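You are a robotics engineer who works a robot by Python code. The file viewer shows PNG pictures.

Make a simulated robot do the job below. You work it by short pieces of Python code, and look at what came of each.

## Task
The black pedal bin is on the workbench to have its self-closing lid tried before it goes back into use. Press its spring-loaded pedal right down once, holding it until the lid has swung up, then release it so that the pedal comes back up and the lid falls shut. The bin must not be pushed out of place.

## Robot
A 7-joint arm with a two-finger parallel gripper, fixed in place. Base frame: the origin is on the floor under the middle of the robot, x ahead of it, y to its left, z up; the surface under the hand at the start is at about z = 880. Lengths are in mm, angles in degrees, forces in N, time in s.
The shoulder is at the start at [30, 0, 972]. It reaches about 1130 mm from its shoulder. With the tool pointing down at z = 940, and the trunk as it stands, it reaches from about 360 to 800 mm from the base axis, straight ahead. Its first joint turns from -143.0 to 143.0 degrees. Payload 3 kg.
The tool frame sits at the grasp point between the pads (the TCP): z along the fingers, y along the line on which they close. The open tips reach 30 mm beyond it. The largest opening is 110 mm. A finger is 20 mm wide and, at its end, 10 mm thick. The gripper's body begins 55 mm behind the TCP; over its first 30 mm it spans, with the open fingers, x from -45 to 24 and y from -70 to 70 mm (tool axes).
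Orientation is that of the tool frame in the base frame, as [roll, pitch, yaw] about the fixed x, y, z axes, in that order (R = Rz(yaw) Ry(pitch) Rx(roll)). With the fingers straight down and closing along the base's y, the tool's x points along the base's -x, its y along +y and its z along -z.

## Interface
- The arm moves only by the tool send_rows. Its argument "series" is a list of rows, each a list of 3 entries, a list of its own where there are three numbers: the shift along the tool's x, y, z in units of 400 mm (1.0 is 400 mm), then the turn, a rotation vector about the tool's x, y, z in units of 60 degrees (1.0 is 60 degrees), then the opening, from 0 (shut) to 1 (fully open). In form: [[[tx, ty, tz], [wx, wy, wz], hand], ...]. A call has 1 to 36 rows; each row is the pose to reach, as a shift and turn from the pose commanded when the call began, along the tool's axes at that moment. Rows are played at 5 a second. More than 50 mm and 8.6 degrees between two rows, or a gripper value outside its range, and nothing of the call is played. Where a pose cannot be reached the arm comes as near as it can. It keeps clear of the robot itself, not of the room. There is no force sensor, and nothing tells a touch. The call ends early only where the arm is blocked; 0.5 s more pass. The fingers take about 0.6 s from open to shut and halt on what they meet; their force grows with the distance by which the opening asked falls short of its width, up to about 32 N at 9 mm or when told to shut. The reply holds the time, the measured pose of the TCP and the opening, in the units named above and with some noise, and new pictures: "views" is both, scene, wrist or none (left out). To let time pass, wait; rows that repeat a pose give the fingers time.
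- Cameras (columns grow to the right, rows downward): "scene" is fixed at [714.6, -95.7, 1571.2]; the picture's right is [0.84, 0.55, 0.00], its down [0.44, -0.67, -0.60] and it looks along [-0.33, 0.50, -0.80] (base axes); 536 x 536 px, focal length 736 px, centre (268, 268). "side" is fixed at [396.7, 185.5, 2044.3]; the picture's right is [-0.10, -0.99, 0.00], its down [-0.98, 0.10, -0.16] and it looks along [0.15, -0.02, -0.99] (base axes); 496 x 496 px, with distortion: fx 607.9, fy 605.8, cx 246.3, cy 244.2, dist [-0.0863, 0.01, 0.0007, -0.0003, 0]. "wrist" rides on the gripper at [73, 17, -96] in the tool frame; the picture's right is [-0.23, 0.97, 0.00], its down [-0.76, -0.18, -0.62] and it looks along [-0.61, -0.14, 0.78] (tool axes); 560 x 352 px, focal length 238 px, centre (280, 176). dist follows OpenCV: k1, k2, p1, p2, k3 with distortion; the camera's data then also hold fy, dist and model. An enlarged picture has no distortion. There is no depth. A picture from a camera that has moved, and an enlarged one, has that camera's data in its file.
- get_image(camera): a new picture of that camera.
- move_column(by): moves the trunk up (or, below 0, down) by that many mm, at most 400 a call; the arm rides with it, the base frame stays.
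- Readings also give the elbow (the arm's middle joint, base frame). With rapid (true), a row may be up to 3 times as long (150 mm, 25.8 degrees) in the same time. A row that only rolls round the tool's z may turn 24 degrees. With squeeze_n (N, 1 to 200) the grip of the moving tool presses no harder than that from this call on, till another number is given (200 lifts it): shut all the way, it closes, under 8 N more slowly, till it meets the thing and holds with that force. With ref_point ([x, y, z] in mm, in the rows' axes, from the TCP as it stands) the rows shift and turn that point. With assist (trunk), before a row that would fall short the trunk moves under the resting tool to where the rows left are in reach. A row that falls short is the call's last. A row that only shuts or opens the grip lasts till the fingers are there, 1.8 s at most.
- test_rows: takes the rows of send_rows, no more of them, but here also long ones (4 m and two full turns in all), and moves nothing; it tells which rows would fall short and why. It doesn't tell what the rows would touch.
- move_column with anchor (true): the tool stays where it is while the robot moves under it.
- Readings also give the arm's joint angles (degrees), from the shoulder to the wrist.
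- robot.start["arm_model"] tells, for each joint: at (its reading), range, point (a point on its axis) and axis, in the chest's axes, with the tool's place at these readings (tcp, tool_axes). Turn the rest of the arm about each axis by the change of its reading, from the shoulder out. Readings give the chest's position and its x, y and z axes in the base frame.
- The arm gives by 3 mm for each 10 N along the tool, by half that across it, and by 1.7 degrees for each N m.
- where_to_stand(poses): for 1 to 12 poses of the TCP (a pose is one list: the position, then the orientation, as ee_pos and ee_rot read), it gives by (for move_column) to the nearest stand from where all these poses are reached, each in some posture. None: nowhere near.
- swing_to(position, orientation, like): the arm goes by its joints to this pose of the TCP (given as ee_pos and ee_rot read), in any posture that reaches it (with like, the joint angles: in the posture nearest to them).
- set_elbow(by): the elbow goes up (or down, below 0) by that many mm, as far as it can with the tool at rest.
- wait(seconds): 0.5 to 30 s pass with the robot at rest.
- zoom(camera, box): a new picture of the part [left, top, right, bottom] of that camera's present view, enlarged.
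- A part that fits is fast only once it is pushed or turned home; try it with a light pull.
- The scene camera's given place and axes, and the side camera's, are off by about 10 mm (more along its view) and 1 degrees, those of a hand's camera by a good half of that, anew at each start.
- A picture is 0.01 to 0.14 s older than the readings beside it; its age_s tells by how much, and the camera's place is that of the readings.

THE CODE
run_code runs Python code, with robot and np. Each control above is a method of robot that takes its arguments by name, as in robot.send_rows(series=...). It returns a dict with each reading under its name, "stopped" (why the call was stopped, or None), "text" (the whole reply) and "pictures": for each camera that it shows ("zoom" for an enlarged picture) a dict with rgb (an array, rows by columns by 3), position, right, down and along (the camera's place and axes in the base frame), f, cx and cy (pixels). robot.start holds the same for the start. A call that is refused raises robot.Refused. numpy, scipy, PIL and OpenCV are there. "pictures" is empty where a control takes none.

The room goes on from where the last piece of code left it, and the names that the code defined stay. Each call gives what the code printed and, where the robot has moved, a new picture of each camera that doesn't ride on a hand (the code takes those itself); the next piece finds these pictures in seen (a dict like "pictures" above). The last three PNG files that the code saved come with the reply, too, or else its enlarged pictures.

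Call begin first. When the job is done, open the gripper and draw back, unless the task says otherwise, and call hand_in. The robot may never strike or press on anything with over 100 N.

Request:
begin()

```text
The code runs in /workdir/runs/start0.
time_s: 0.0
ee_pos: [547.9, 360.5, 1175.4]
ee_rot: [180.0, 0.0, 179.9]
opening: 110.0
joint angles: [-27.9, 14.6, -4.4, 9.3, 6.5, 32.9, 35.1]
elbow: [352.1, 226.5, 1442.3]
trunk travel left (down, up): [-350.0, 140.0]
chest position: [0.3, -0.8, 1056.1]
chest axes: [[1.0, -0.0004, -0.0006], [0.0004, 1.0, -0.0001], [0.0006, 0.0001, 1.0]]
at 0 s; pictures: scene, side
```

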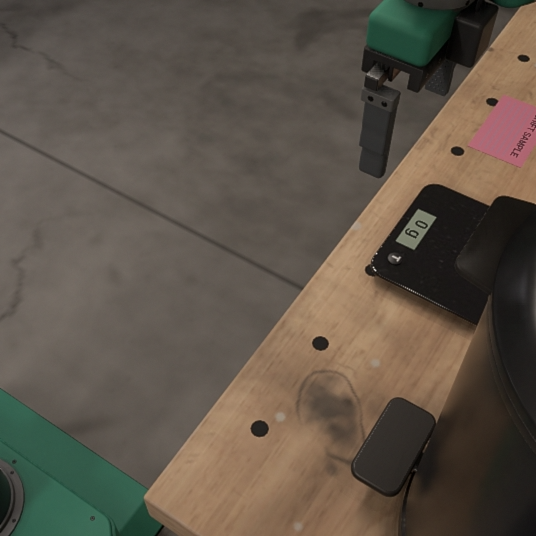

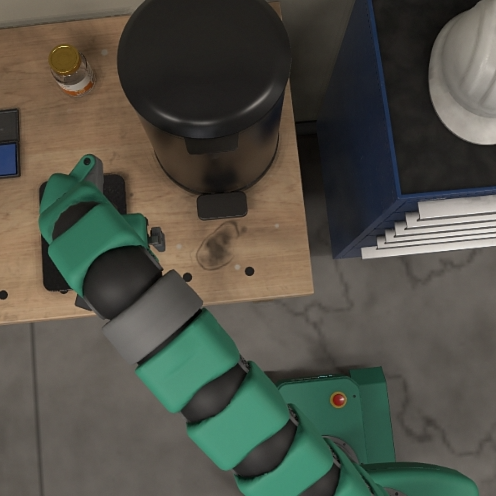

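```python
from PIL import Image
import json
print({k:(v if k not in('pictures',) else list(v.keys())) for k,v in robot.start.items()})
r=robot.get_image(camera='wrist')
p=r['pictures']['wrist']
print({k:v for k,v in p.items() if k!='rgb'})
Image.fromarray(p['rgb']).resize((1120,704)).save('w.png')
z=robot.zoom(camera='side',box=[130,110,310,290])
print({k:v for k,v in z['pictures']['zoom'].items() if k!='rgb'})
Image.fromarray(z['pictures']['zoom']['rgb']).save('z1.png')
z2=robot.zoom(camera='scene',box=[320,350,500,530])
print({k:v for k,v in z2['pictures']['zoom'].items() if k!='rgb'})
Image.fromarray(z2['pictures']['zoom']['rgb']).save('z2.png')
```

```text
{'stopped': None, 'text': 'time_s: 0.0\nee_pos: [547.9, 360.5, 1175.4]\nee_rot: [180.0, 0.0, 179.9]\nopening: 110.0\njoint angles: [-27.9, 14.6, -4.4, 9.3, 6.5, 32.9, 35.1]\nelbow: [352.1, 226.5, 1442.3]\ntrunk travel left (down, up): [-350.0, 140.0]\nchest position: [0.3, -0.8, 1056.1]\nchest axes: [[1.0, -0.0004, -0.0006], [0.0004, 1.0, -0.0001], [0.0006, 0.0001, 1.0]]', 'time_s': 0.0, 'ee_pos': [547.9, 360.5, 1175.4], 'ee_rot': [180.0, 0.0, 179.9], 'opening': 110.0, 'joint angles': [-27.9, 14.6, -4.4, 9.3, 6.5, 32.9, 35.1], 'elbow': [352.1, 226.5, 1442.3], 'trunk travel left (down, up)': [-350.0, 140.0], 'chest position': [0.3, -0.8, 1056.1], 'chest axes': [[1.0, -0.0004, -0.0006], [0.0004, 1.0, -0.0001], [0.0006, 0.0001, 1.0]], 'pictures': ['scene', 'wrist', 'side'], 'arm_model': {'at': [-27.91, 14.58, -4.44, 9.26, 6.49, 32.93, 35.1], 'range': [[-141.0, 141.0], [-24.0, 37.0], [-36.0, 36.0], [-17.0, 37.0], [-164.0, 164.0], [-39.0, 39.0], [-172.0, 172.0]], 'point': [[29.4, -0.1, -83.5], [76.3, 24.8, 134.0], [161.5, 76.3, 237.9], [350.9, 224.7, 387.2], [409.1, 265.6, 398.3], [546.0, 361.8, 318.2], [546.0, 361.8,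 258.2]], 'axis': [[0.0006, 0.0001, -1.0], [-1.4045, 2.6509, -0.0007], [1.2773, 0.6764, -1.3824], [-2.2275, 3.2921, -0.4474], [0.8086, 0.568, 0.1536], [-1.7243, 2.4549, -0.0007], [0.0007, 0.0002, -1.0]], 'slides': [False, False, False, False, False, False, False], 'tcp': [546.1, 361.8, 123.2], 'tool_axes': [[-1.0, 0.0003, -0.0007], [0.0003, 1.0, 0.0002], [0.0007, 0.0002, -1.0]]}}
{'position': array([ 476.1,  380.4, 1270.7]), 'right': array([ 2.286e-01,  9.735e-01, -5.000e-04]), 'down': array([ 0.7619, -0.1787,  0.6225]), 'along': array([ 0.606 , -0.1427, -0.7826]), 'f': 237.8, 'cx': 280.0, 'cy': 176.0, 'age_s': 0.118}
{'position': array([ 396.7,  185.5, 2044.3]), 'right': array([-0.1049, -0.9945,  0.    ]), 'down': array([-0.9823,  0.1036, -0.1558]), 'along': array([ 0.155 , -0.0163, -0.9878]), 'f': 1658.2, 'cx': 320.2, 'cy': 370.1, 'age_s': 0.089}
{'position': array([ 714.6,  -95.7, 1571.2]), 'right': array([0.8361, 0.5486, 0.    ]), 'down': array([ 0.4375, -0.6668, -0.6033]), 'along': array([-0.331 ,  0.5044, -0.7975]), 'f': 2192.6, 'cx': -154.8, 'cy': -244.2, 'age_s': 0.115}
at 0 s; pictures: w.png, z1.png, z2.png
```

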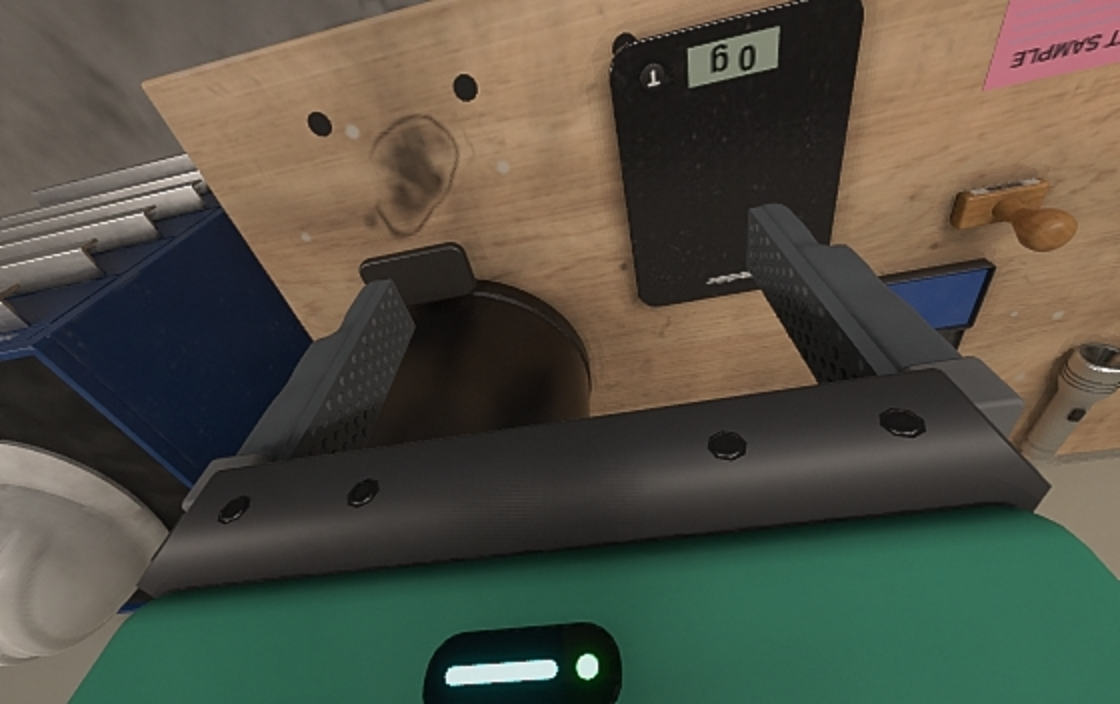

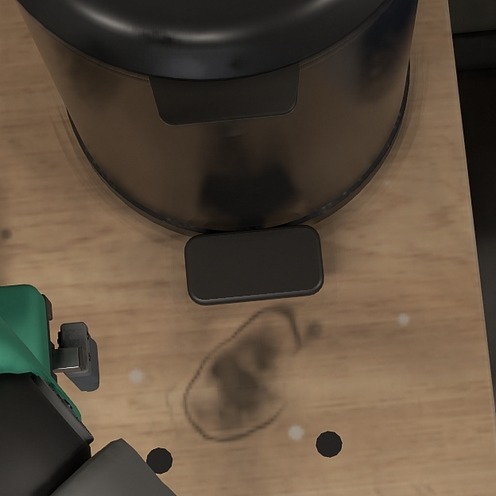

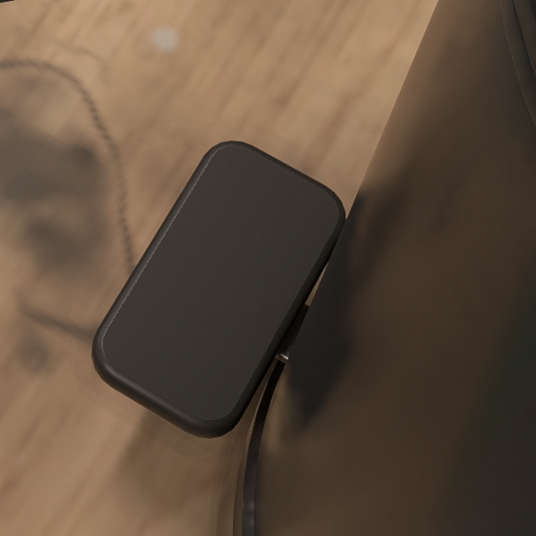

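```python
def ray(p,u,v):
    d=np.array(p['along'])+np.array(p['right'])*(u-p['cx'])/p['f']+np.array(p['down'])*(v-p['cy'])/p['f']
    return np.array(p['position'],float),d/np.linalg.norm(d)
def tri(*rays):
    A=np.zeros((3,3));b=np.zeros(3)
    for o,d in rays:
        M=np.eye(3)-np.outer(d,d);A+=M;b+=M@o
    x=np.linalg.solve(A,b)
    return x.round(1),[round(float(np.linalg.norm(np.cross(x-o,d))),1) for o,d in rays]
def onz(r,z):
    o,d=r;return (o+d*(z-o[2])/d[2]).round(1)
def proj(p,X):
    d=np.array(X,float)-p['position'];z=d@p['along']
    return (round(p['cx']+p['f']*(d@p['right'])/z,1),round(p['cy']+p['f']*(d@p['down'])/z,1))
W0=p;S0=z['pictures']['zoom'];C0=z2['pictures']['zoom'];Cs=robot.start['pictures']['scene']
print('pedal',tri(ray(S0,254.5,261),ray(C0,220,282),ray(W0,418/2,274/2)))
print('hole1',tri(ray(S0,329,444),ray(Cs,259.5,428.5),ray(W0,319.5/2,124/2)))
print('hole2',tri(ray(S0,159,460),ray(Cs,320.5,343.5),ray(W0,465.5/2,87.5/2)))
print('spot',tri(ray(S0,136,376),ray(C0,165,39),ray(W0,503/2,167/2)))
print('spot2',tri(ray(S0,404,320),ray(Cs,298,526),ray(W0,306/2,237/2)))
for n,a,b in [('FL',(188,302),(221,132)),('FR',(325,291),(90,365)),('BR',(321,224),(222,437)),('BL',(184,234),(352,196))]:
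    print(n,tri(ray(S0,*a),ray(C0,*b)))
print('tabL',tri(ray(S0,163,124),ray(Cs,456,263)))
print('tabR',tri(ray(S0,295,113),ray(Cs,456,263)))
zz=robot.zoom(camera='scene',box=[336,160,536,360]);C1=zz['pictures']['zoom']
Image.fromarray(C1['rgb']).save('z1.png')
zz=robot.zoom(camera='side',box=[90,0,320,230]);S1=zz['pictures']['zoom']
Image.fromarray(S1['rgb']).save('z2.png')
```

```text
pedal (array([654.4, 209.9, 902.1]), [6.6, 5.2, 5.8])
hole1 (array([526.4, 170.2, 861.7]), [5.2, 3.4, 3.5])
hole2 (array([527.8, 292.3, 864.2]), [5.2, 2.6, 3.6])
spot (array([590.5, 303. , 864.8]), [4.8, 3.2, 3.2])
spot2 (array([611.5, 106.4, 860.5]), [4.9, 4.7, 3.5])
FL (array([631.7, 253.8, 918.6]), [1.6, 1.6])
FR (array([632.4, 160.3, 914.6]), [4.2, 4.2])
BR (array([677.6, 158.1, 925.8]), [4.2, 4.2])
BL (array([678.1, 251.6, 927.4]), [1.9, 1.9])
tabL (array([ 664.4,  235.1, 1178.2]), [12.5, 12.5])
tabR (array([ 659.9,  173.5, 1237.9]), [5.1, 5.1])
at 0 s; pictures: z1.png, z2.png
```

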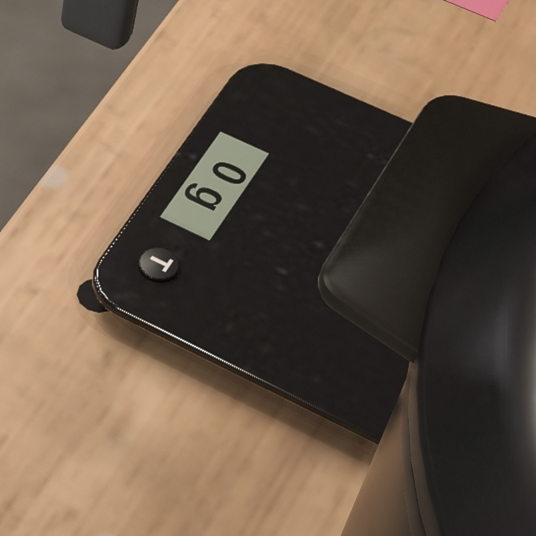

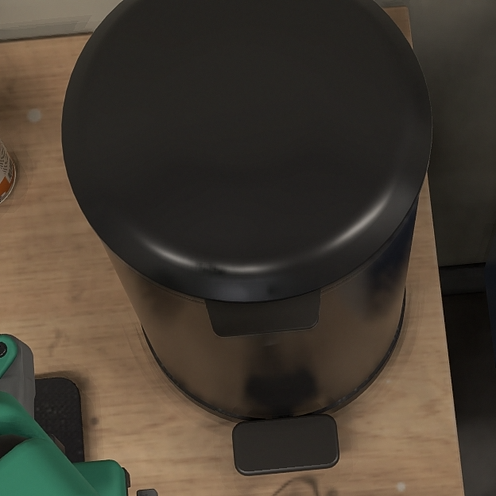

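```python
from scipy.spatial.transform import Rotation as Ro
def Rof(rpy): return Ro.from_euler('xyz',rpy,degrees=True).as_matrix()
def rpyof(R): return Ro.from_matrix(R).as_euler('xyz',degrees=True)
def Rt(tilt,yaw=0):
    # tool leaning: z axis = (sin t,0,-cos t), then yaw about base z
    t=np.radians(tilt)
    zc=np.array([np.sin(t),0,-np.cos(t)]);yc=np.array([0,1.,0]);xc=np.cross(yc,zc)
    return Ro.from_euler('z',yaw,degrees=True).as_matrix()@np.c_[xc,yc,zc]
cmdP=np.array(robot.start['ee_pos']);cmdR=Rof(robot.start['ee_rot'])
def mkrows(P,R,hand,step=25,astep=5,n=None):
    dp=cmdR.T@(np.array(P,float)-cmdP);w=Ro.from_matrix(cmdR.T@R).as_rotvec(degrees=True)
    if n is None: n=int(max(1,np.ceil(np.linalg.norm(dp)/step),np.ceil(np.linalg.norm(w)/astep)))
    return [[list(dp*(i/n)/400),list(w*(i/n)/60),hand] for i in range(1,n+1)]
print('tabFR',tri(ray(S0,295,113),ray(C1,320,295)))
print('tabFL',tri(ray(S0,163,124),ray(C1,434,97)))
for t in (15,20,25,30,40):
    R=Rt(t);tip=np.array([645,207,885]);P=tip-30*R[:,2]
    print(t,P.round(),robot.where_to_stand(poses=[[list(P),list(rpyof(R))],[list(P+[0,0,70]),list(rpyof(R))]])['text'])
    print(robot.test_rows(series=mkrows(P,R,0))['text'])
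```

```text
tabFR (array([ 661.3,  173.2, 1232.5]), [4.7, 4.7])
tabFL (array([ 660.7,  239.5, 1234.5]), [3.3, 3.3])
Traceback (most recent call last):
  File "code3", line 19, in <module>
    print(t,P.round(),robot.where_to_stand(poses=[[list(P),list(rpyof(R))],[list(P+[0,0,70]),list(rpyof(R))]])['text'])
                      ~~~~~~~~~~~~~~~~~~~~^^^^^^^^^^^^^^^^^^^^^^^^^^^^^^^^^^^^^^^^^^^^^^^^^^^^^^^^^^^^^^^^^^^^
Refused: a pose must be a list of 6 entries
at 0 s; pictures: none, as the robot has not moved
```

```python
def fl(*a): return [float(x) for b in a for x in b]
def J(rows): return [[fl(a),fl(b),float(c)] for a,b,c in rows]
for t in (15,20,25,30,40):
    R=Rt(t);tip=np.array([645,207,885]);P=tip-30*R[:,2]
    print(t,P.round(),robot.where_to_stand(poses=[fl(P,rpyof(R)),fl(P+[0,0,70],rpyof(R))])['text'])
    print(robot.test_rows(series=J(mkrows(P,R,0)))['text'])
```

```text
15 [637. 207. 914.] by: 0.0
every row is in reach
20 [635. 207. 913.] by: 0.0
every row is in reach
25 [632. 207. 912.] by: 0.0
every row is in reach
30 [630. 207. 911.] by: 0.0
every row is in reach
40 [626. 207. 908.] by: 0.0
every row is in reach
at 0 s; pictures: scene, side
```

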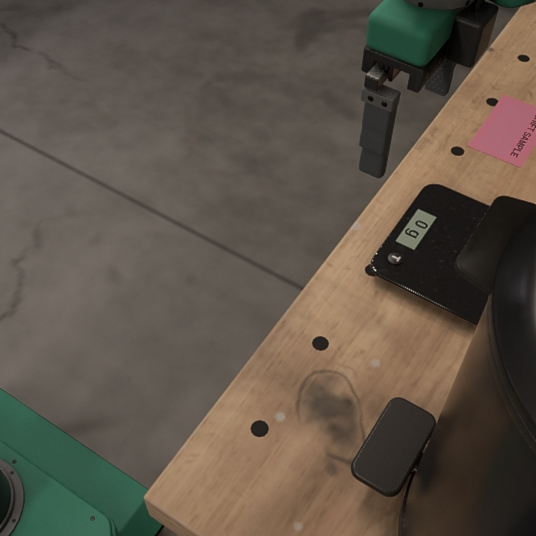

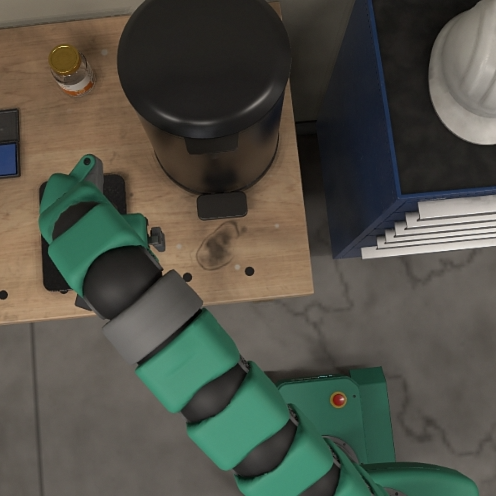

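```python
def go(P,R,hand,step=25,astep=5,n=None,hold=0,views='wrist',**kw):
    global cmdP,cmdR
    rows=mkrows(P,R,hand,step,astep,n);rows+= [rows[-1]]*hold
    r=robot.send_rows(series=J(rows),views=views,**kw)
    cmdP=np.array(P,float);cmdR=R.copy()
    print('t',r['time_s'],'pos',r['ee_pos'],'err',(np.array(r['ee_pos'])-cmdP).round(1),'rot',r['ee_rot'],'open',r['opening'],'stop',r['stopped'],'elbow',r['elbow'],'q',r['joint angles'])
    return r
def sv(p,name,k=2):
    im=Image.fromarray(p['rgb']);im.resize((im.width*k,im.height*k),Image.LANCZOS).save(name)
R28=Rt(28)
r=go([545,290,1090],R28,1,hold=1);W1=r['pictures']['wrist'];sv(W1,'w1.png')
r=go([550,207,1030],R28,1,hold=1);W2=r['pictures']['wrist'];sv(W2,'w2.png')
```

```text
t 2.6 pos [545.5, 290.5, 1092.9] err [0.5 0.5 2.9] rot [-179.9, 27.9, -179.8] open 110.0 stop None elbow [254.1, 218.8, 1440.9] q [-27.5, 7.6, -11.3, 24.8, 5.3, 11.4, 36.9]
t 4.2 pos [548.5, 208.8, 1031.5] err [-1.5  1.8  1.5] rot [-180.0, 27.9, -179.8] open 110.0 stop None elbow [282.9, 178.4, 1422.5] q [-23.4, 7.5, -8.4, 28.9, 2.1, 5.6, 31.3]
at 4 s; pictures: scene, side, w1.png, w2.png
```

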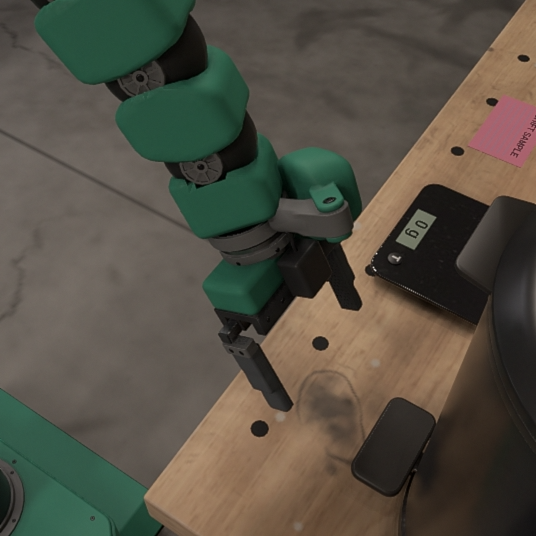

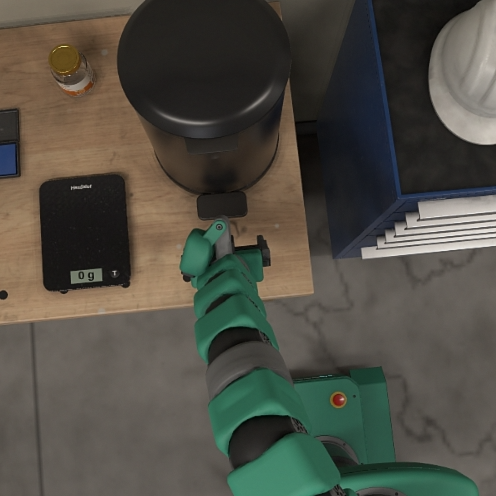

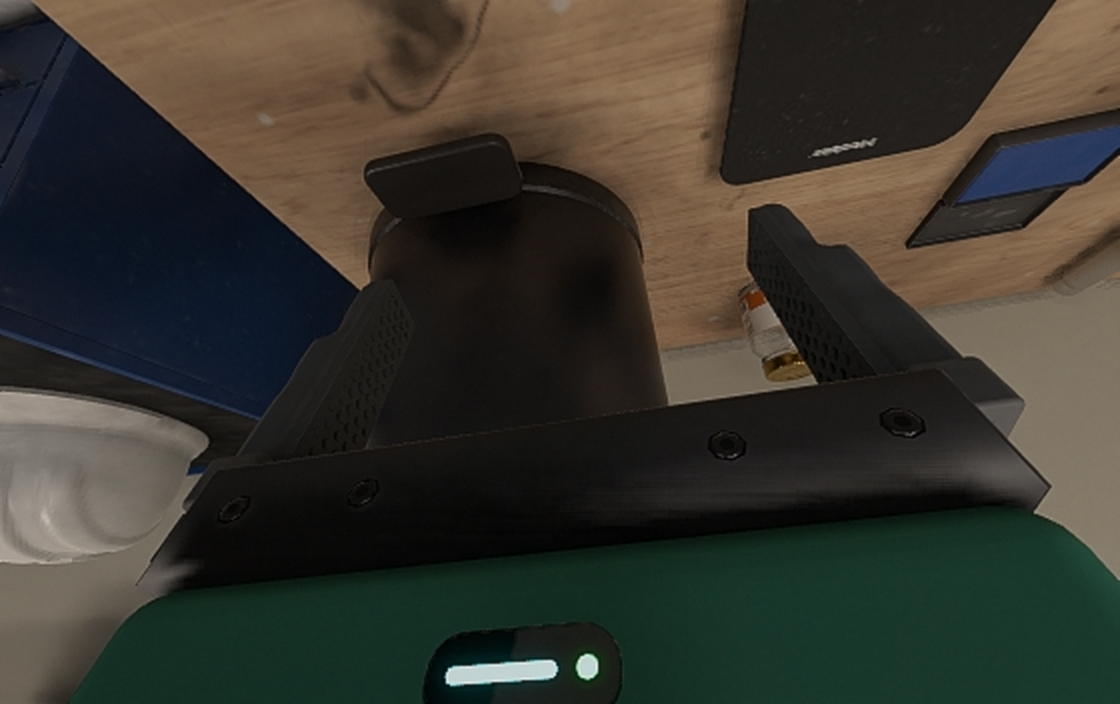

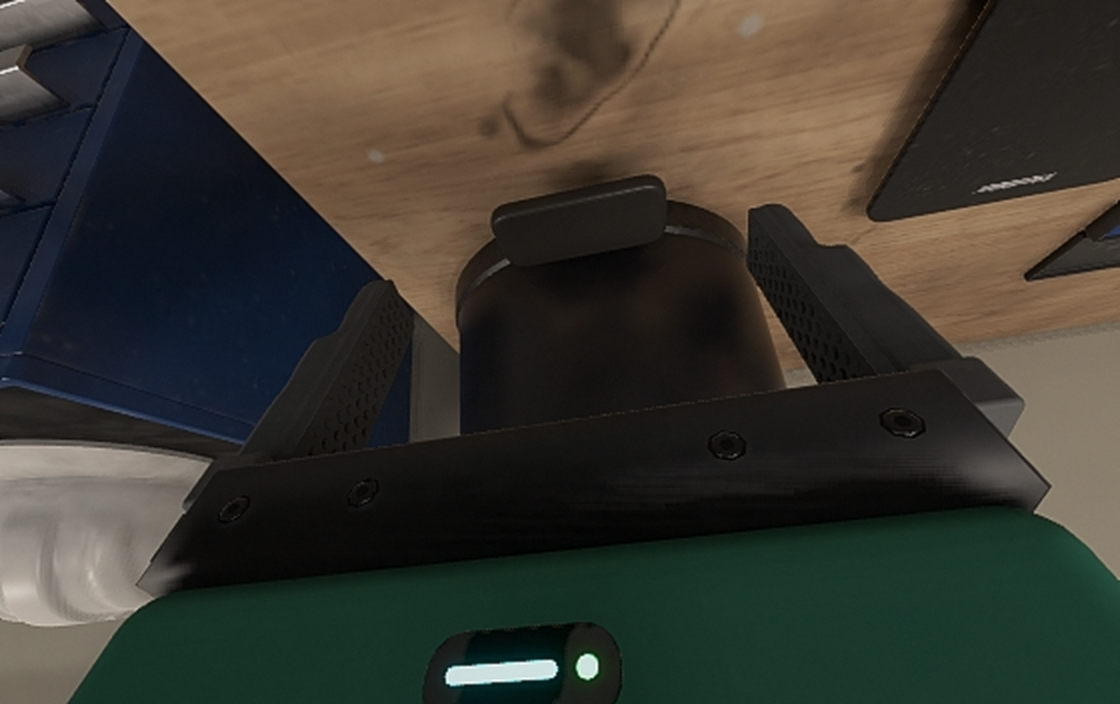

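```python
h=lambda p,u,v: ray(p,u/2,v/2)
print('spot',tri(h(W0,503,167),h(W1,560,4),h(W2,750,25)))
print('spot2',tri(h(W0,306,237),h(W1,266,120),h(W2,376,156)))
print('FR',tri(h(W0,357,263),h(W1,360,164),h(W2,488,210)))
print('FL',tri(h(W0,463,241),h(W1,505,134),h(W2,665,176)))
print('BL',tri(h(W0,478,291),h(W1,526,194),h(W2,668,236)))
zz=robot.zoom(camera='wrist',box=[220,60,380,160]);W2z=zz['pictures']['zoom'];sv(W2z,'z1.png',2)
zz=robot.zoom(camera='scene',box=[240,260,460,480]);C2z=zz['pictures']['zoom'];sv(C2z,'z2.png',2)
for s in (-55,55):
    X=np.array(r['ee_pos'])+Rof(r['ee_rot'])@np.array([0,s,30]);print(X,proj(Cs,X),proj(C2z,X),proj(W2,X))
```

```text
spot (array([587.4, 305.9, 877.8]), [3.3, 1.4, 2.8])
spot2 (array([602.1, 121.4, 882.6]), [1.5, 1.7, 2.1])
FR (array([622. , 172.4, 915.1]), [1.1, 1.9, 2.0])
FL (array([625.6, 262.3, 914.7]), [3.9, 1.1, 3.3])
BL (array([668.5, 262. , 920.7]), [2.3, 1.6, 1.9])
[ 562.72979473  153.84933647 1004.9870311 ] (np.float64(279.6), np.float64(395.6)) (np.float64(96.6), np.float64(330.3)) (np.float64(194.2), np.float64(159.5))
[ 562.34582308  263.84866632 1004.9870311 ] (np.float64(343.4), np.float64(306.0)) (np.float64(251.8), np.float64(112.0)) (np.float64(370.5), np.float64(123.2))
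at 4 s; pictures: z1.png, z2.png
```

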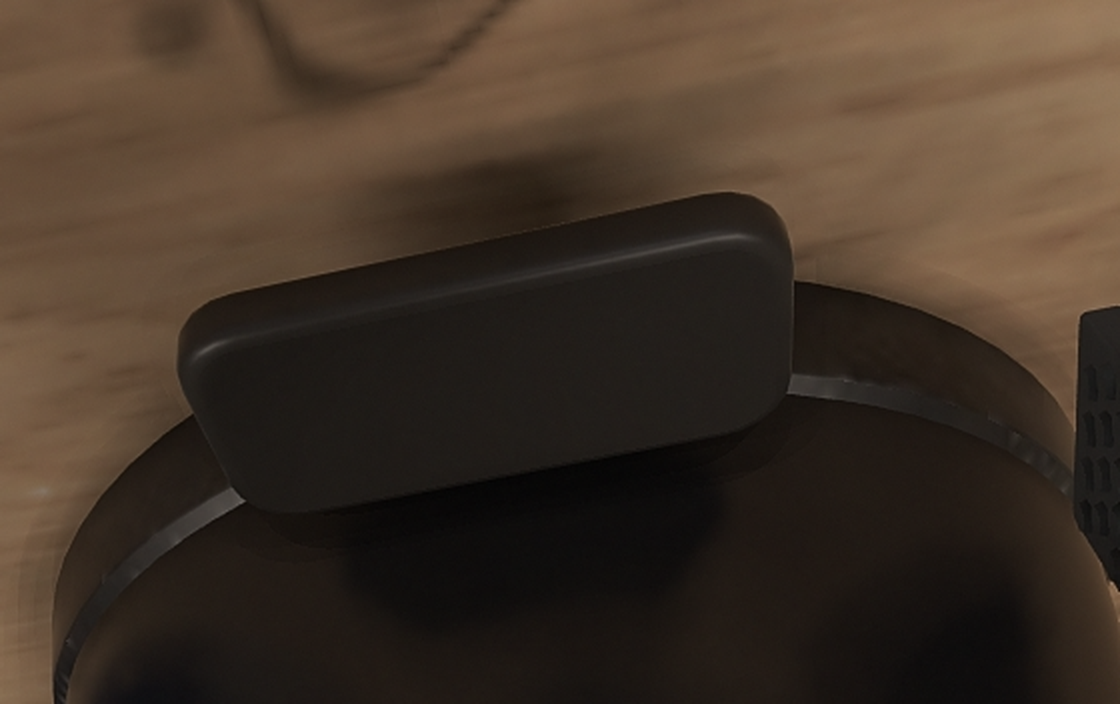

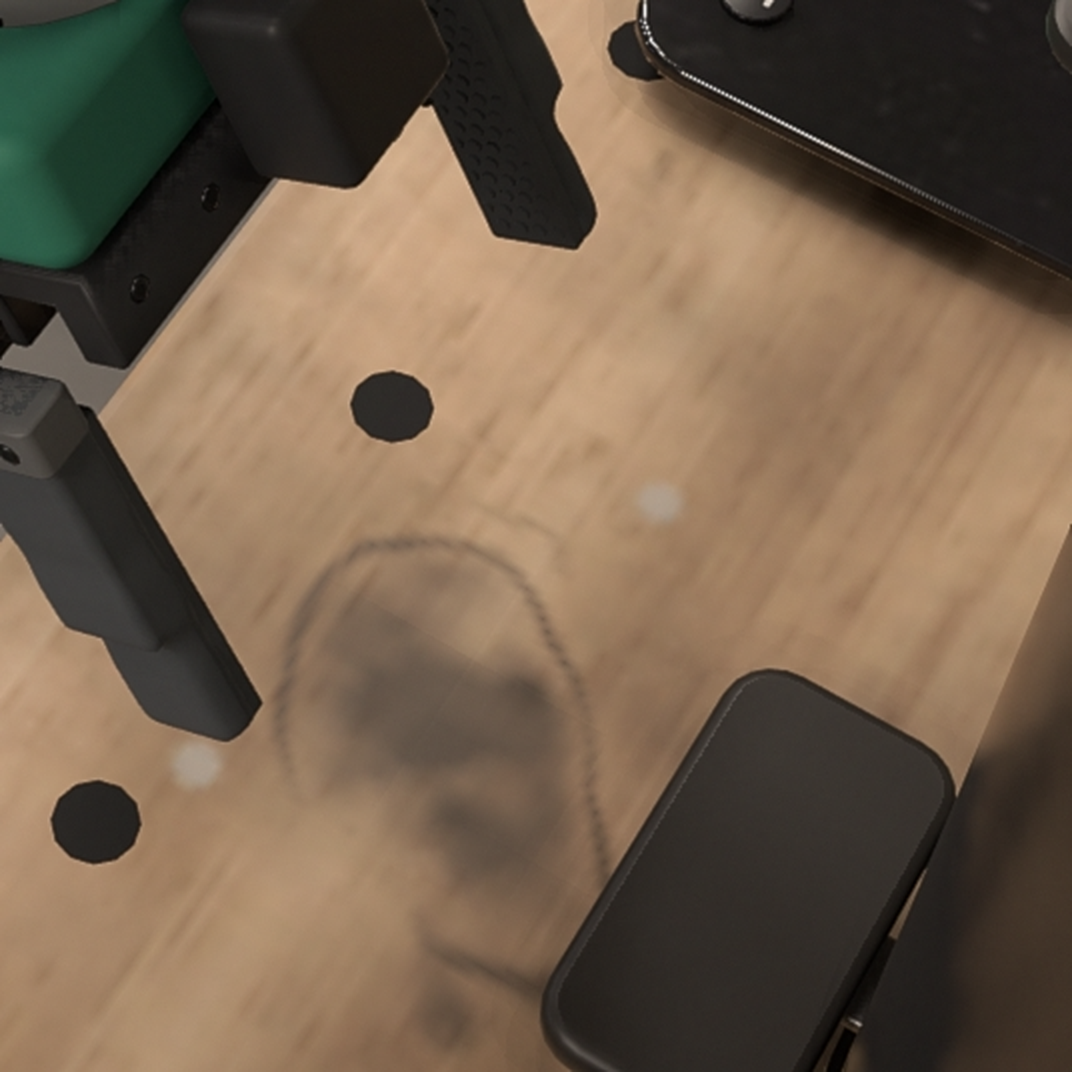

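```python
r=go([550,207,1030],R28,0,n=1,hold=3,views='none')
r=go([605,214,1000],R28,0,step=15,hold=1);W3=r['pictures']['wrist']
r=go([630,214,985],R28,0,step=10,hold=1);W4=r['pictures']['wrist'];sv(W4,'w1.png')
zz=robot.zoom(camera='scene',box=[260,280,500,520]);C4z=zz['pictures']['zoom'];sv(C4z,'z2.png',2)
sv(W3,'w3.png')
```

```text
t 5.8 pos [548.8, 208.7, 1032.0] err [-1.2  1.7  2. ] rot [-180.0, 27.8, -179.8] open 0.0 stop None elbow [282.9, 178.4, 1422.5] q [-23.4, 7.6, -8.4, 28.8, 2.1, 5.7, 31.3]
t 7.2 pos [604.3, 214.8, 1001.6] err [-0.7  0.8  1.6] rot [-179.8, 27.8, 180.0] open 0.0 stop None elbow [334.8, 182.5, 1387.7] q [-19.4, 10.7, -8.8, 26.0, 1.4, 6.1, 30.7]
t 8.3 pos [627.9, 215.1, 988.0] err [-2.1  1.1  3. ] rot [-179.8, 27.8, -180.0] open 0.0 stop None elbow [362.3, 182.4, 1370.5] q [-17.4, 12.1, -9.0, 24.7, 1.0, 6.4, 30.4]
at 8 s; pictures: scene, side, w1.png, z2.png, w3.png
```

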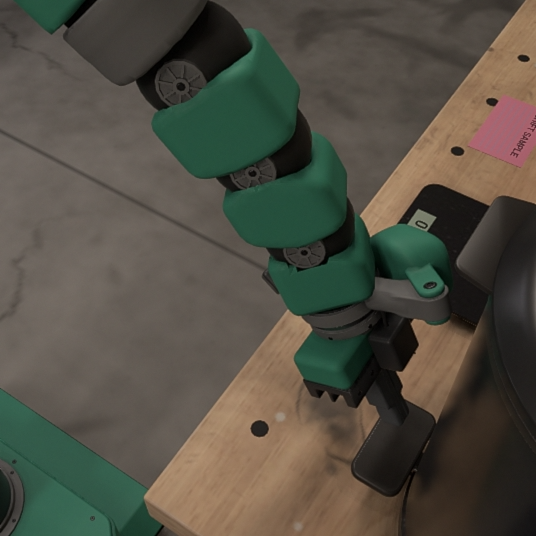

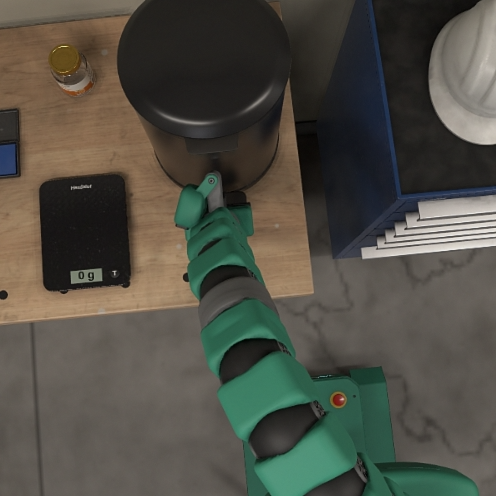

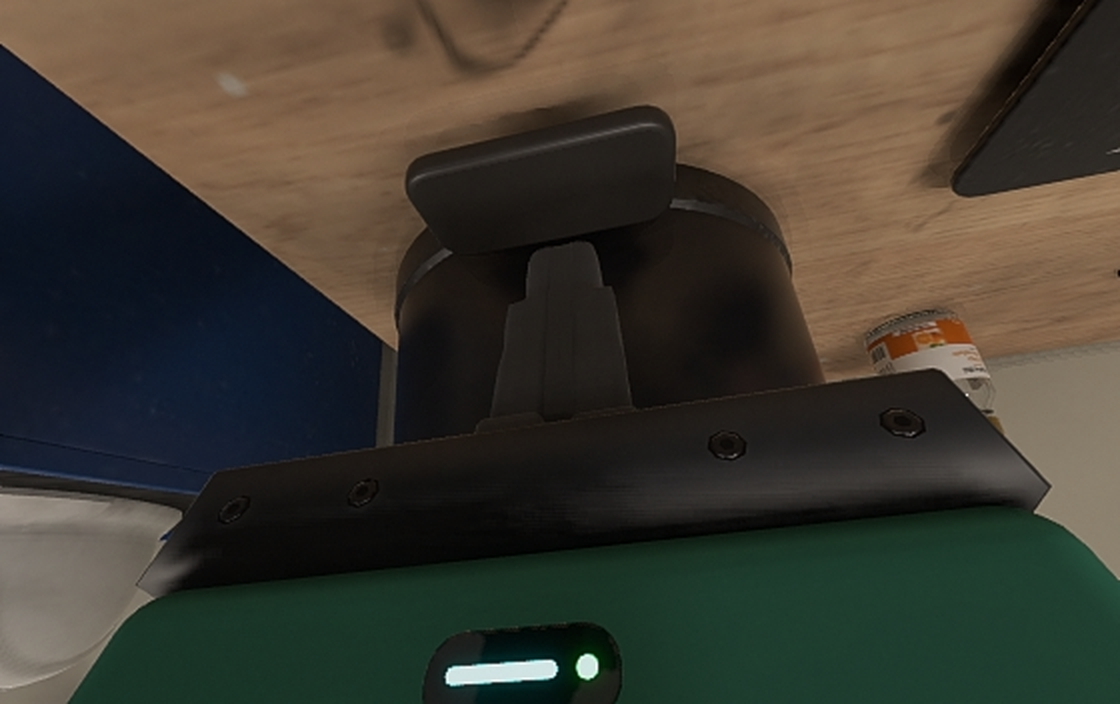

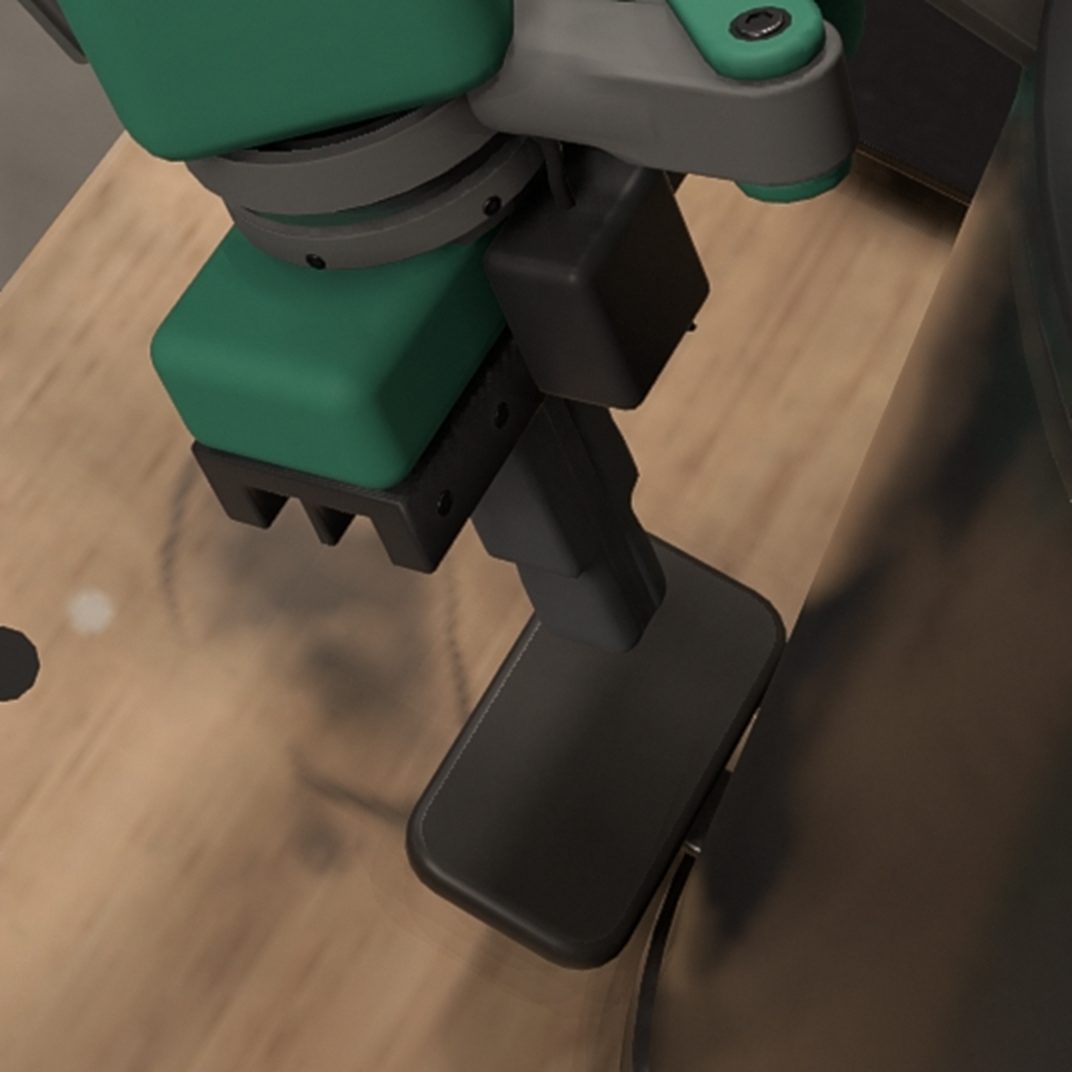

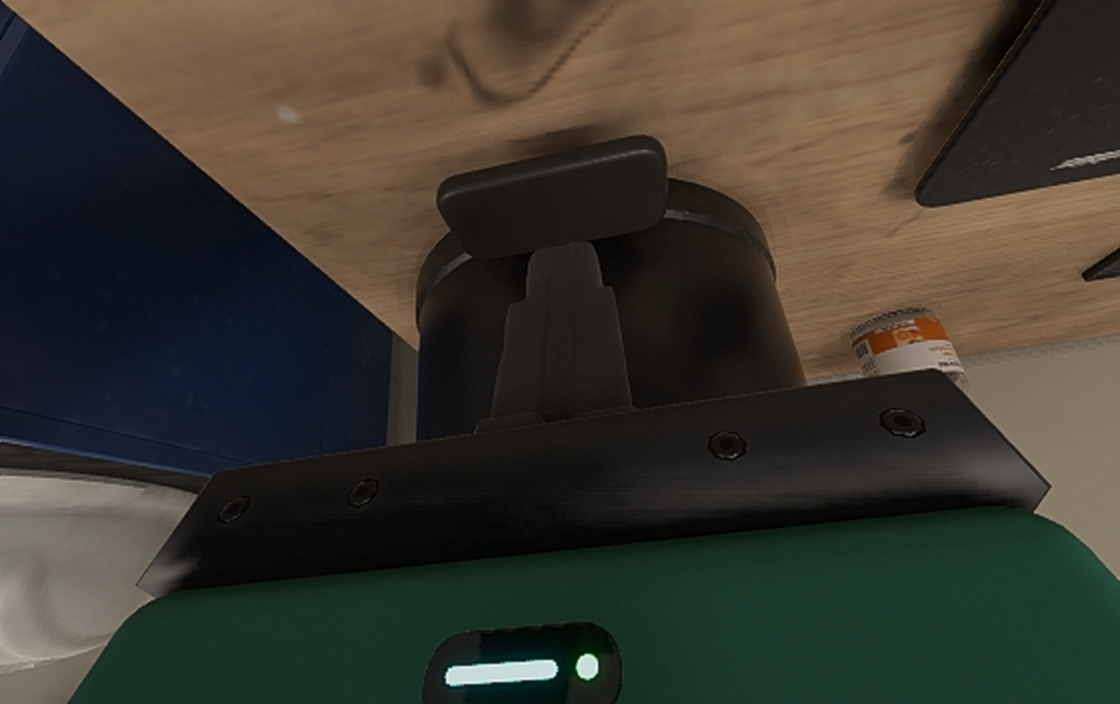

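```python
import cv2
Sd=seen['side'];print({k:v for k,v in Sd.items() if k!='rgb'})
zz=robot.zoom(camera='side',box=[140,110,300,270]);S4=zz['pictures']['zoom'];sv(S4,'z1.png',2)
def rayS(u,v):
    K=np.array([[607.9,0,246.3],[0,605.8,244.2],[0,0,1]]);D=np.array([-0.0863,0.01,0.0007,-0.0003,0])
    x,y=cv2.undistortPoints(np.array([[[u,v]]],float),K,D)[0,0]
    d=Sd['along']+x*Sd['right']+y*Sd['down'];return np.array(Sd['position']),d/np.linalg.norm(d)
print('screw',tri(rayS(211.3,180.5),h(C4z,762,22)))
print('FR',tri(h(W1,360,164),h(W2,488,210),h(W3,433,181),h(W4,400,163)))
print('FL',tri(h(W1,505,134),h(W2,665,176),h(W3,665,133),h(W4,673,103)))
print('BL',tri(h(W1,526,194),h(W2,668,236),h(W3,667,226),h(W4,675,212)))
print('spot2',tri(h(W0,306,237),h(W1,266,120),h(W2,376,156),h(W3,287,114),h(W4,231,84)))
print('dark',tri(h(W1,358,93),h(W2,489,127),h(W3,432,73),h(W4,397,35)))
for zt in (915,920,925): print(zt,onz(h(W4,540,142),zt),onz(h(W4,500,249),zt),onz(h(W2,580,204),zt),onz(h(W2,600,252),zt),onz(h(W0,415,258),zt))
```

```text
{'position': array([ 396.7,  185.5, 2044.3]), 'right': array([-0.1049, -0.9945,  0.    ]), 'down': array([-0.9823,  0.1036, -0.1558]), 'along': array([ 0.155 , -0.0163, -0.9878]), 'f': 607.9, 'cx': 246.3, 'cy': 244.2, 'fy': 605.8, 'dist': array([-0.0863,  0.01  ,  0.0007, -0.0003,  0.    ]), 'model': 'radial', 'age_s': 0.1}
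screw (array([ 641.9,  214.9, 1155.1]), [3.5, 3.5])
FR (array([632.3, 167.9, 905.8]), [1.8, 0.8, 0.4, 1.6])
FL (array([632.5, 260.9, 910. ]), [1.2, 0.7, 0.7, 1.2])
BL (array([676.9, 260.9, 916.7]), [1.4, 1.1, 1.5, 1.5])
spot2 (array([603.8, 121. , 882.5]), [3.0, 1.2, 2.3, 1.0, 3.4])
dark (array([613.8, 175.9, 868.1]), [1.8, 0.5, 0.1, 1.4])
915 [631.8 218.  915. ] [680.8 188.5 915. ] [634.  216.2 915. ] [679. 221. 915.] [627.6 221.6 915. ]
920 [627.3 218.6 920. ] [674.4 190.3 920. ] [628.2 216.5 920. ] [671.9 221.2 920. ] [625.5 223.9 920. ]
925 [622.9 219.3 925. ] [668.  192.1 925. ] [622.4 216.8 925. ] [664.7 221.3 925. ] [623.4 226.1 925. ]
at 8 s; pictures: z1.png
```

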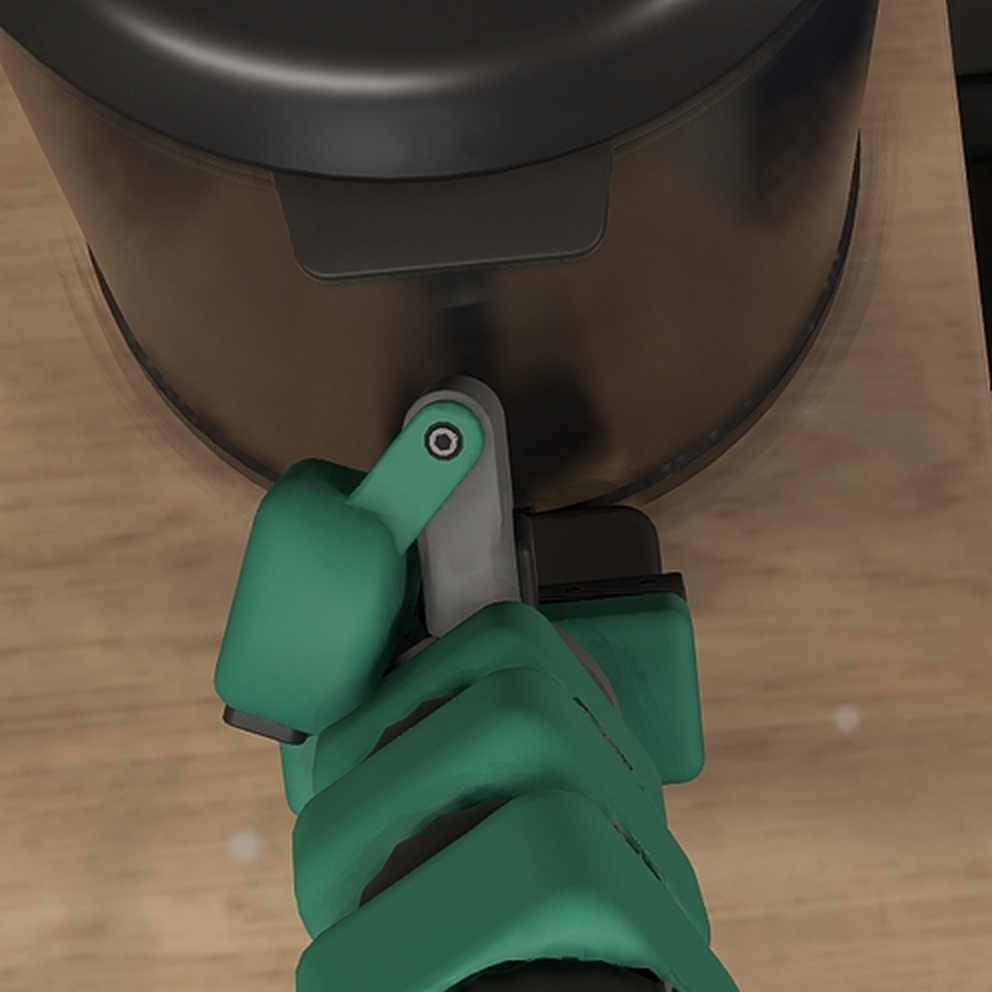

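```python
R33=Rt(33)
print(robot.test_rows(series=J(mkrows([634,214,905],R33,0)))['text'])
r=go([630,214,975],R33,0,step=10,astep=2,hold=1)
r=go([635,214,957],R33,0,step=6,hold=3);W5=r['pictures']['wrist'];sv(W5,'w1.png')
zz=robot.zoom(camera='scene',box=[300,336,500,536]);C5z=zz['pictures']['zoom'];sv(C5z,'z2.png',2)
```

```text
every row is in reach
t 9.5 pos [630.2, 215.7, 977.8] err [0.2 1.7 2.8] rot [-179.8, 32.9, -179.7] open 0.0 stop None elbow [349.8, 196.3, 1358.8] q [-16.9, 12.0, -12.0, 26.0, 2.8, 3.2, 33.5]
t 10.9 pos [634.8, 215.5, 959.5] err [-0.2  1.5  2.5] rot [-179.8, 32.9, -179.8] open 0.0 stop None elbow [357.5, 198.5, 1342.5] q [-16.1, 12.8, -12.7, 25.8, 3.2, 2.7, 34.1]
at 11 s; pictures: scene, side, w1.png, z2.png
```

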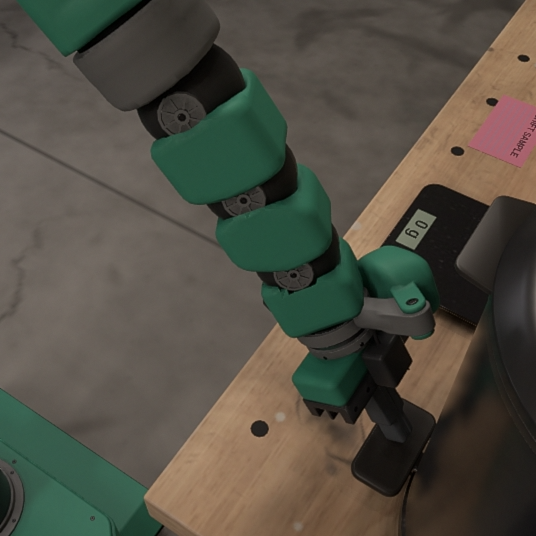

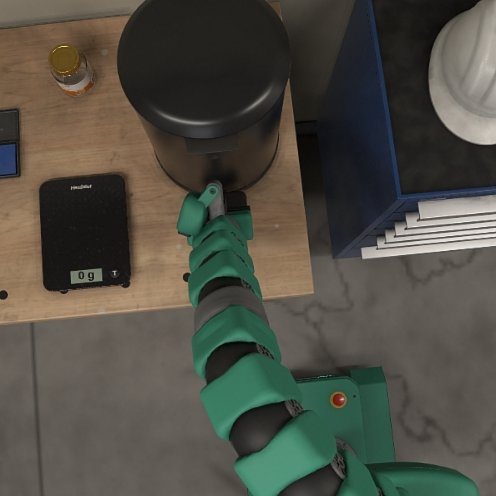

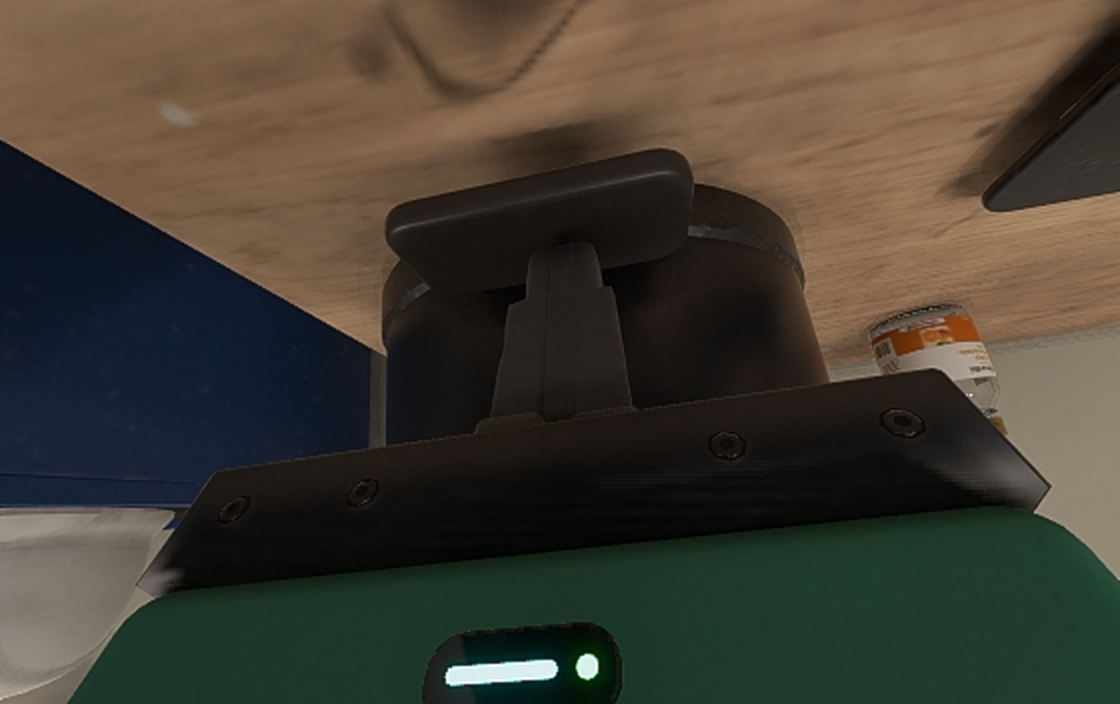

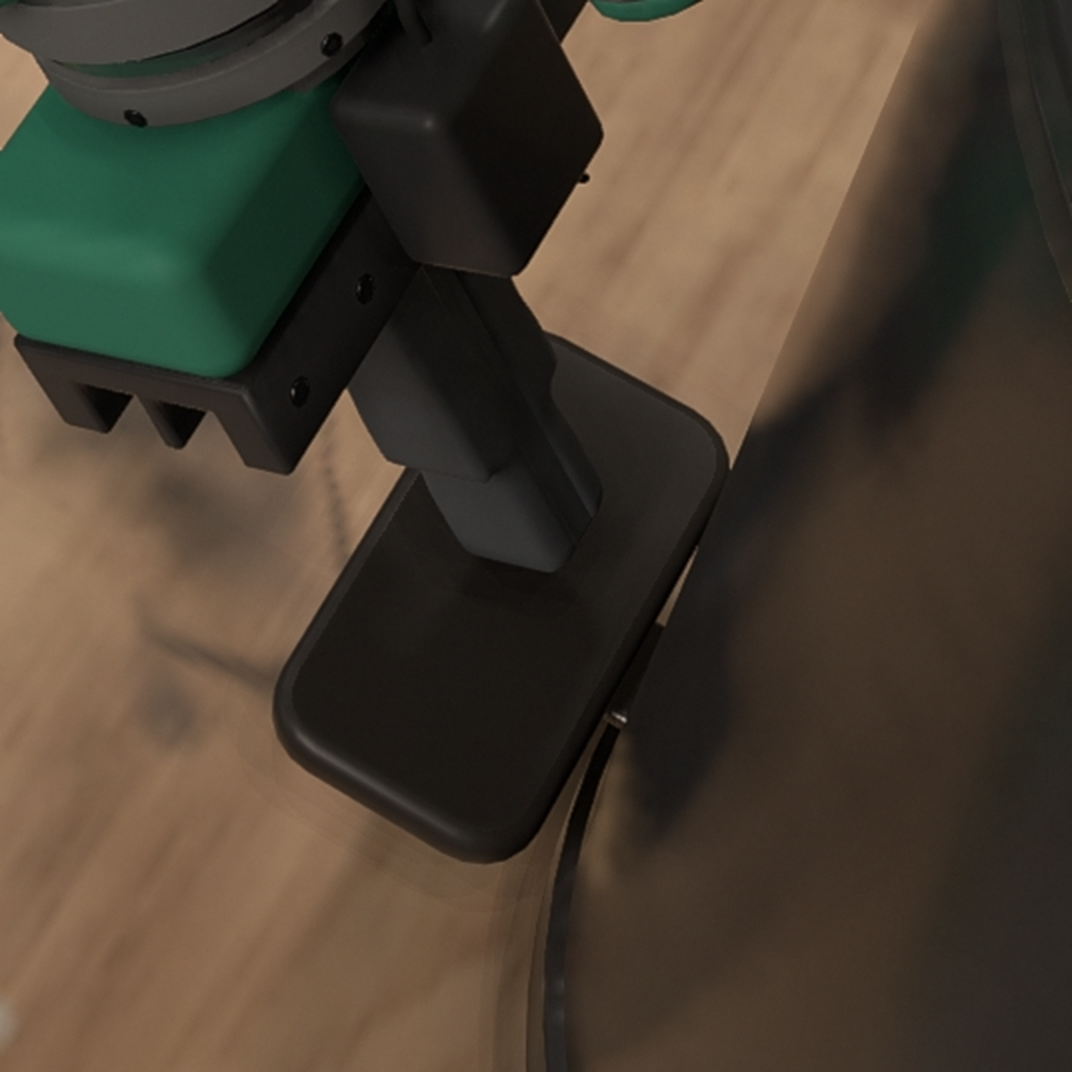

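```python
def strip(ims,name,cols=2):
    w,hh=ims[0].shape[1],ims[0].shape[0]
    rows=(len(ims)+cols-1)//cols
    o=np.zeros((rows*hh,cols*w,3),np.uint8)
    for i,m in enumerate(ims): o[i//cols*hh:(i//cols+1)*hh,i%cols*w:(i%cols+1)*w]=m
    Image.fromarray(o).save(name)
ws=[];cs=[]
for zc in (951,946,942,938):
    r=go([635,214,zc],R33,0,step=3,hold=1,views='both')
    ws.append(r['pictures']['wrist']['rgb']);cs.append(r['pictures']['scene']['rgb'])
    if r['stopped'] or r['ee_pos'][2]-zc>10: break
strip(ws,'w1.png');strip(cs,'c1.png')
```

```text
t 11.6 pos [634.0, 215.9, 953.9] err [-1.   1.9  2.9] rot [-179.8, 32.9, -179.8] open 0.0 stop None elbow [358.3, 201.5, 1339.7] q [-16.1, 12.9, -13.0, 25.9, 3.4, 2.5, 34.4]
t 12.5 pos [633.1, 215.2, 953.6] err [-1.9  1.2  7.6] rot [-179.9, 33.3, -179.8] open 0.0 stop None elbow [356.2, 202.7, 1336.7] q [-16.1, 12.9, -13.3, 26.0, 3.7, 2.2, 34.7]
t 13.2 pos [633.1, 216.1, 950.2] err [-1.9  2.1  8.2] rot [-179.9, 33.4, -179.8] open 0.0 stop None elbow [358.5, 203.9, 1335.8] q [-16.0, 13.1, -13.5, 26.1, 3.8, 2.0, 34.8]
t 14.1 pos [633.2, 216.3, 947.4] err [-1.8  2.3  9.4] rot [-179.9, 33.4, -179.8] open 0.0 stop None elbow [360.2, 201.8, 1331.6] q [-15.9, 13.2, -13.6, 26.1, 4.0, 1.9, 35.0]
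at 14 s; pictures: scene, side, w1.png, c1.png
```

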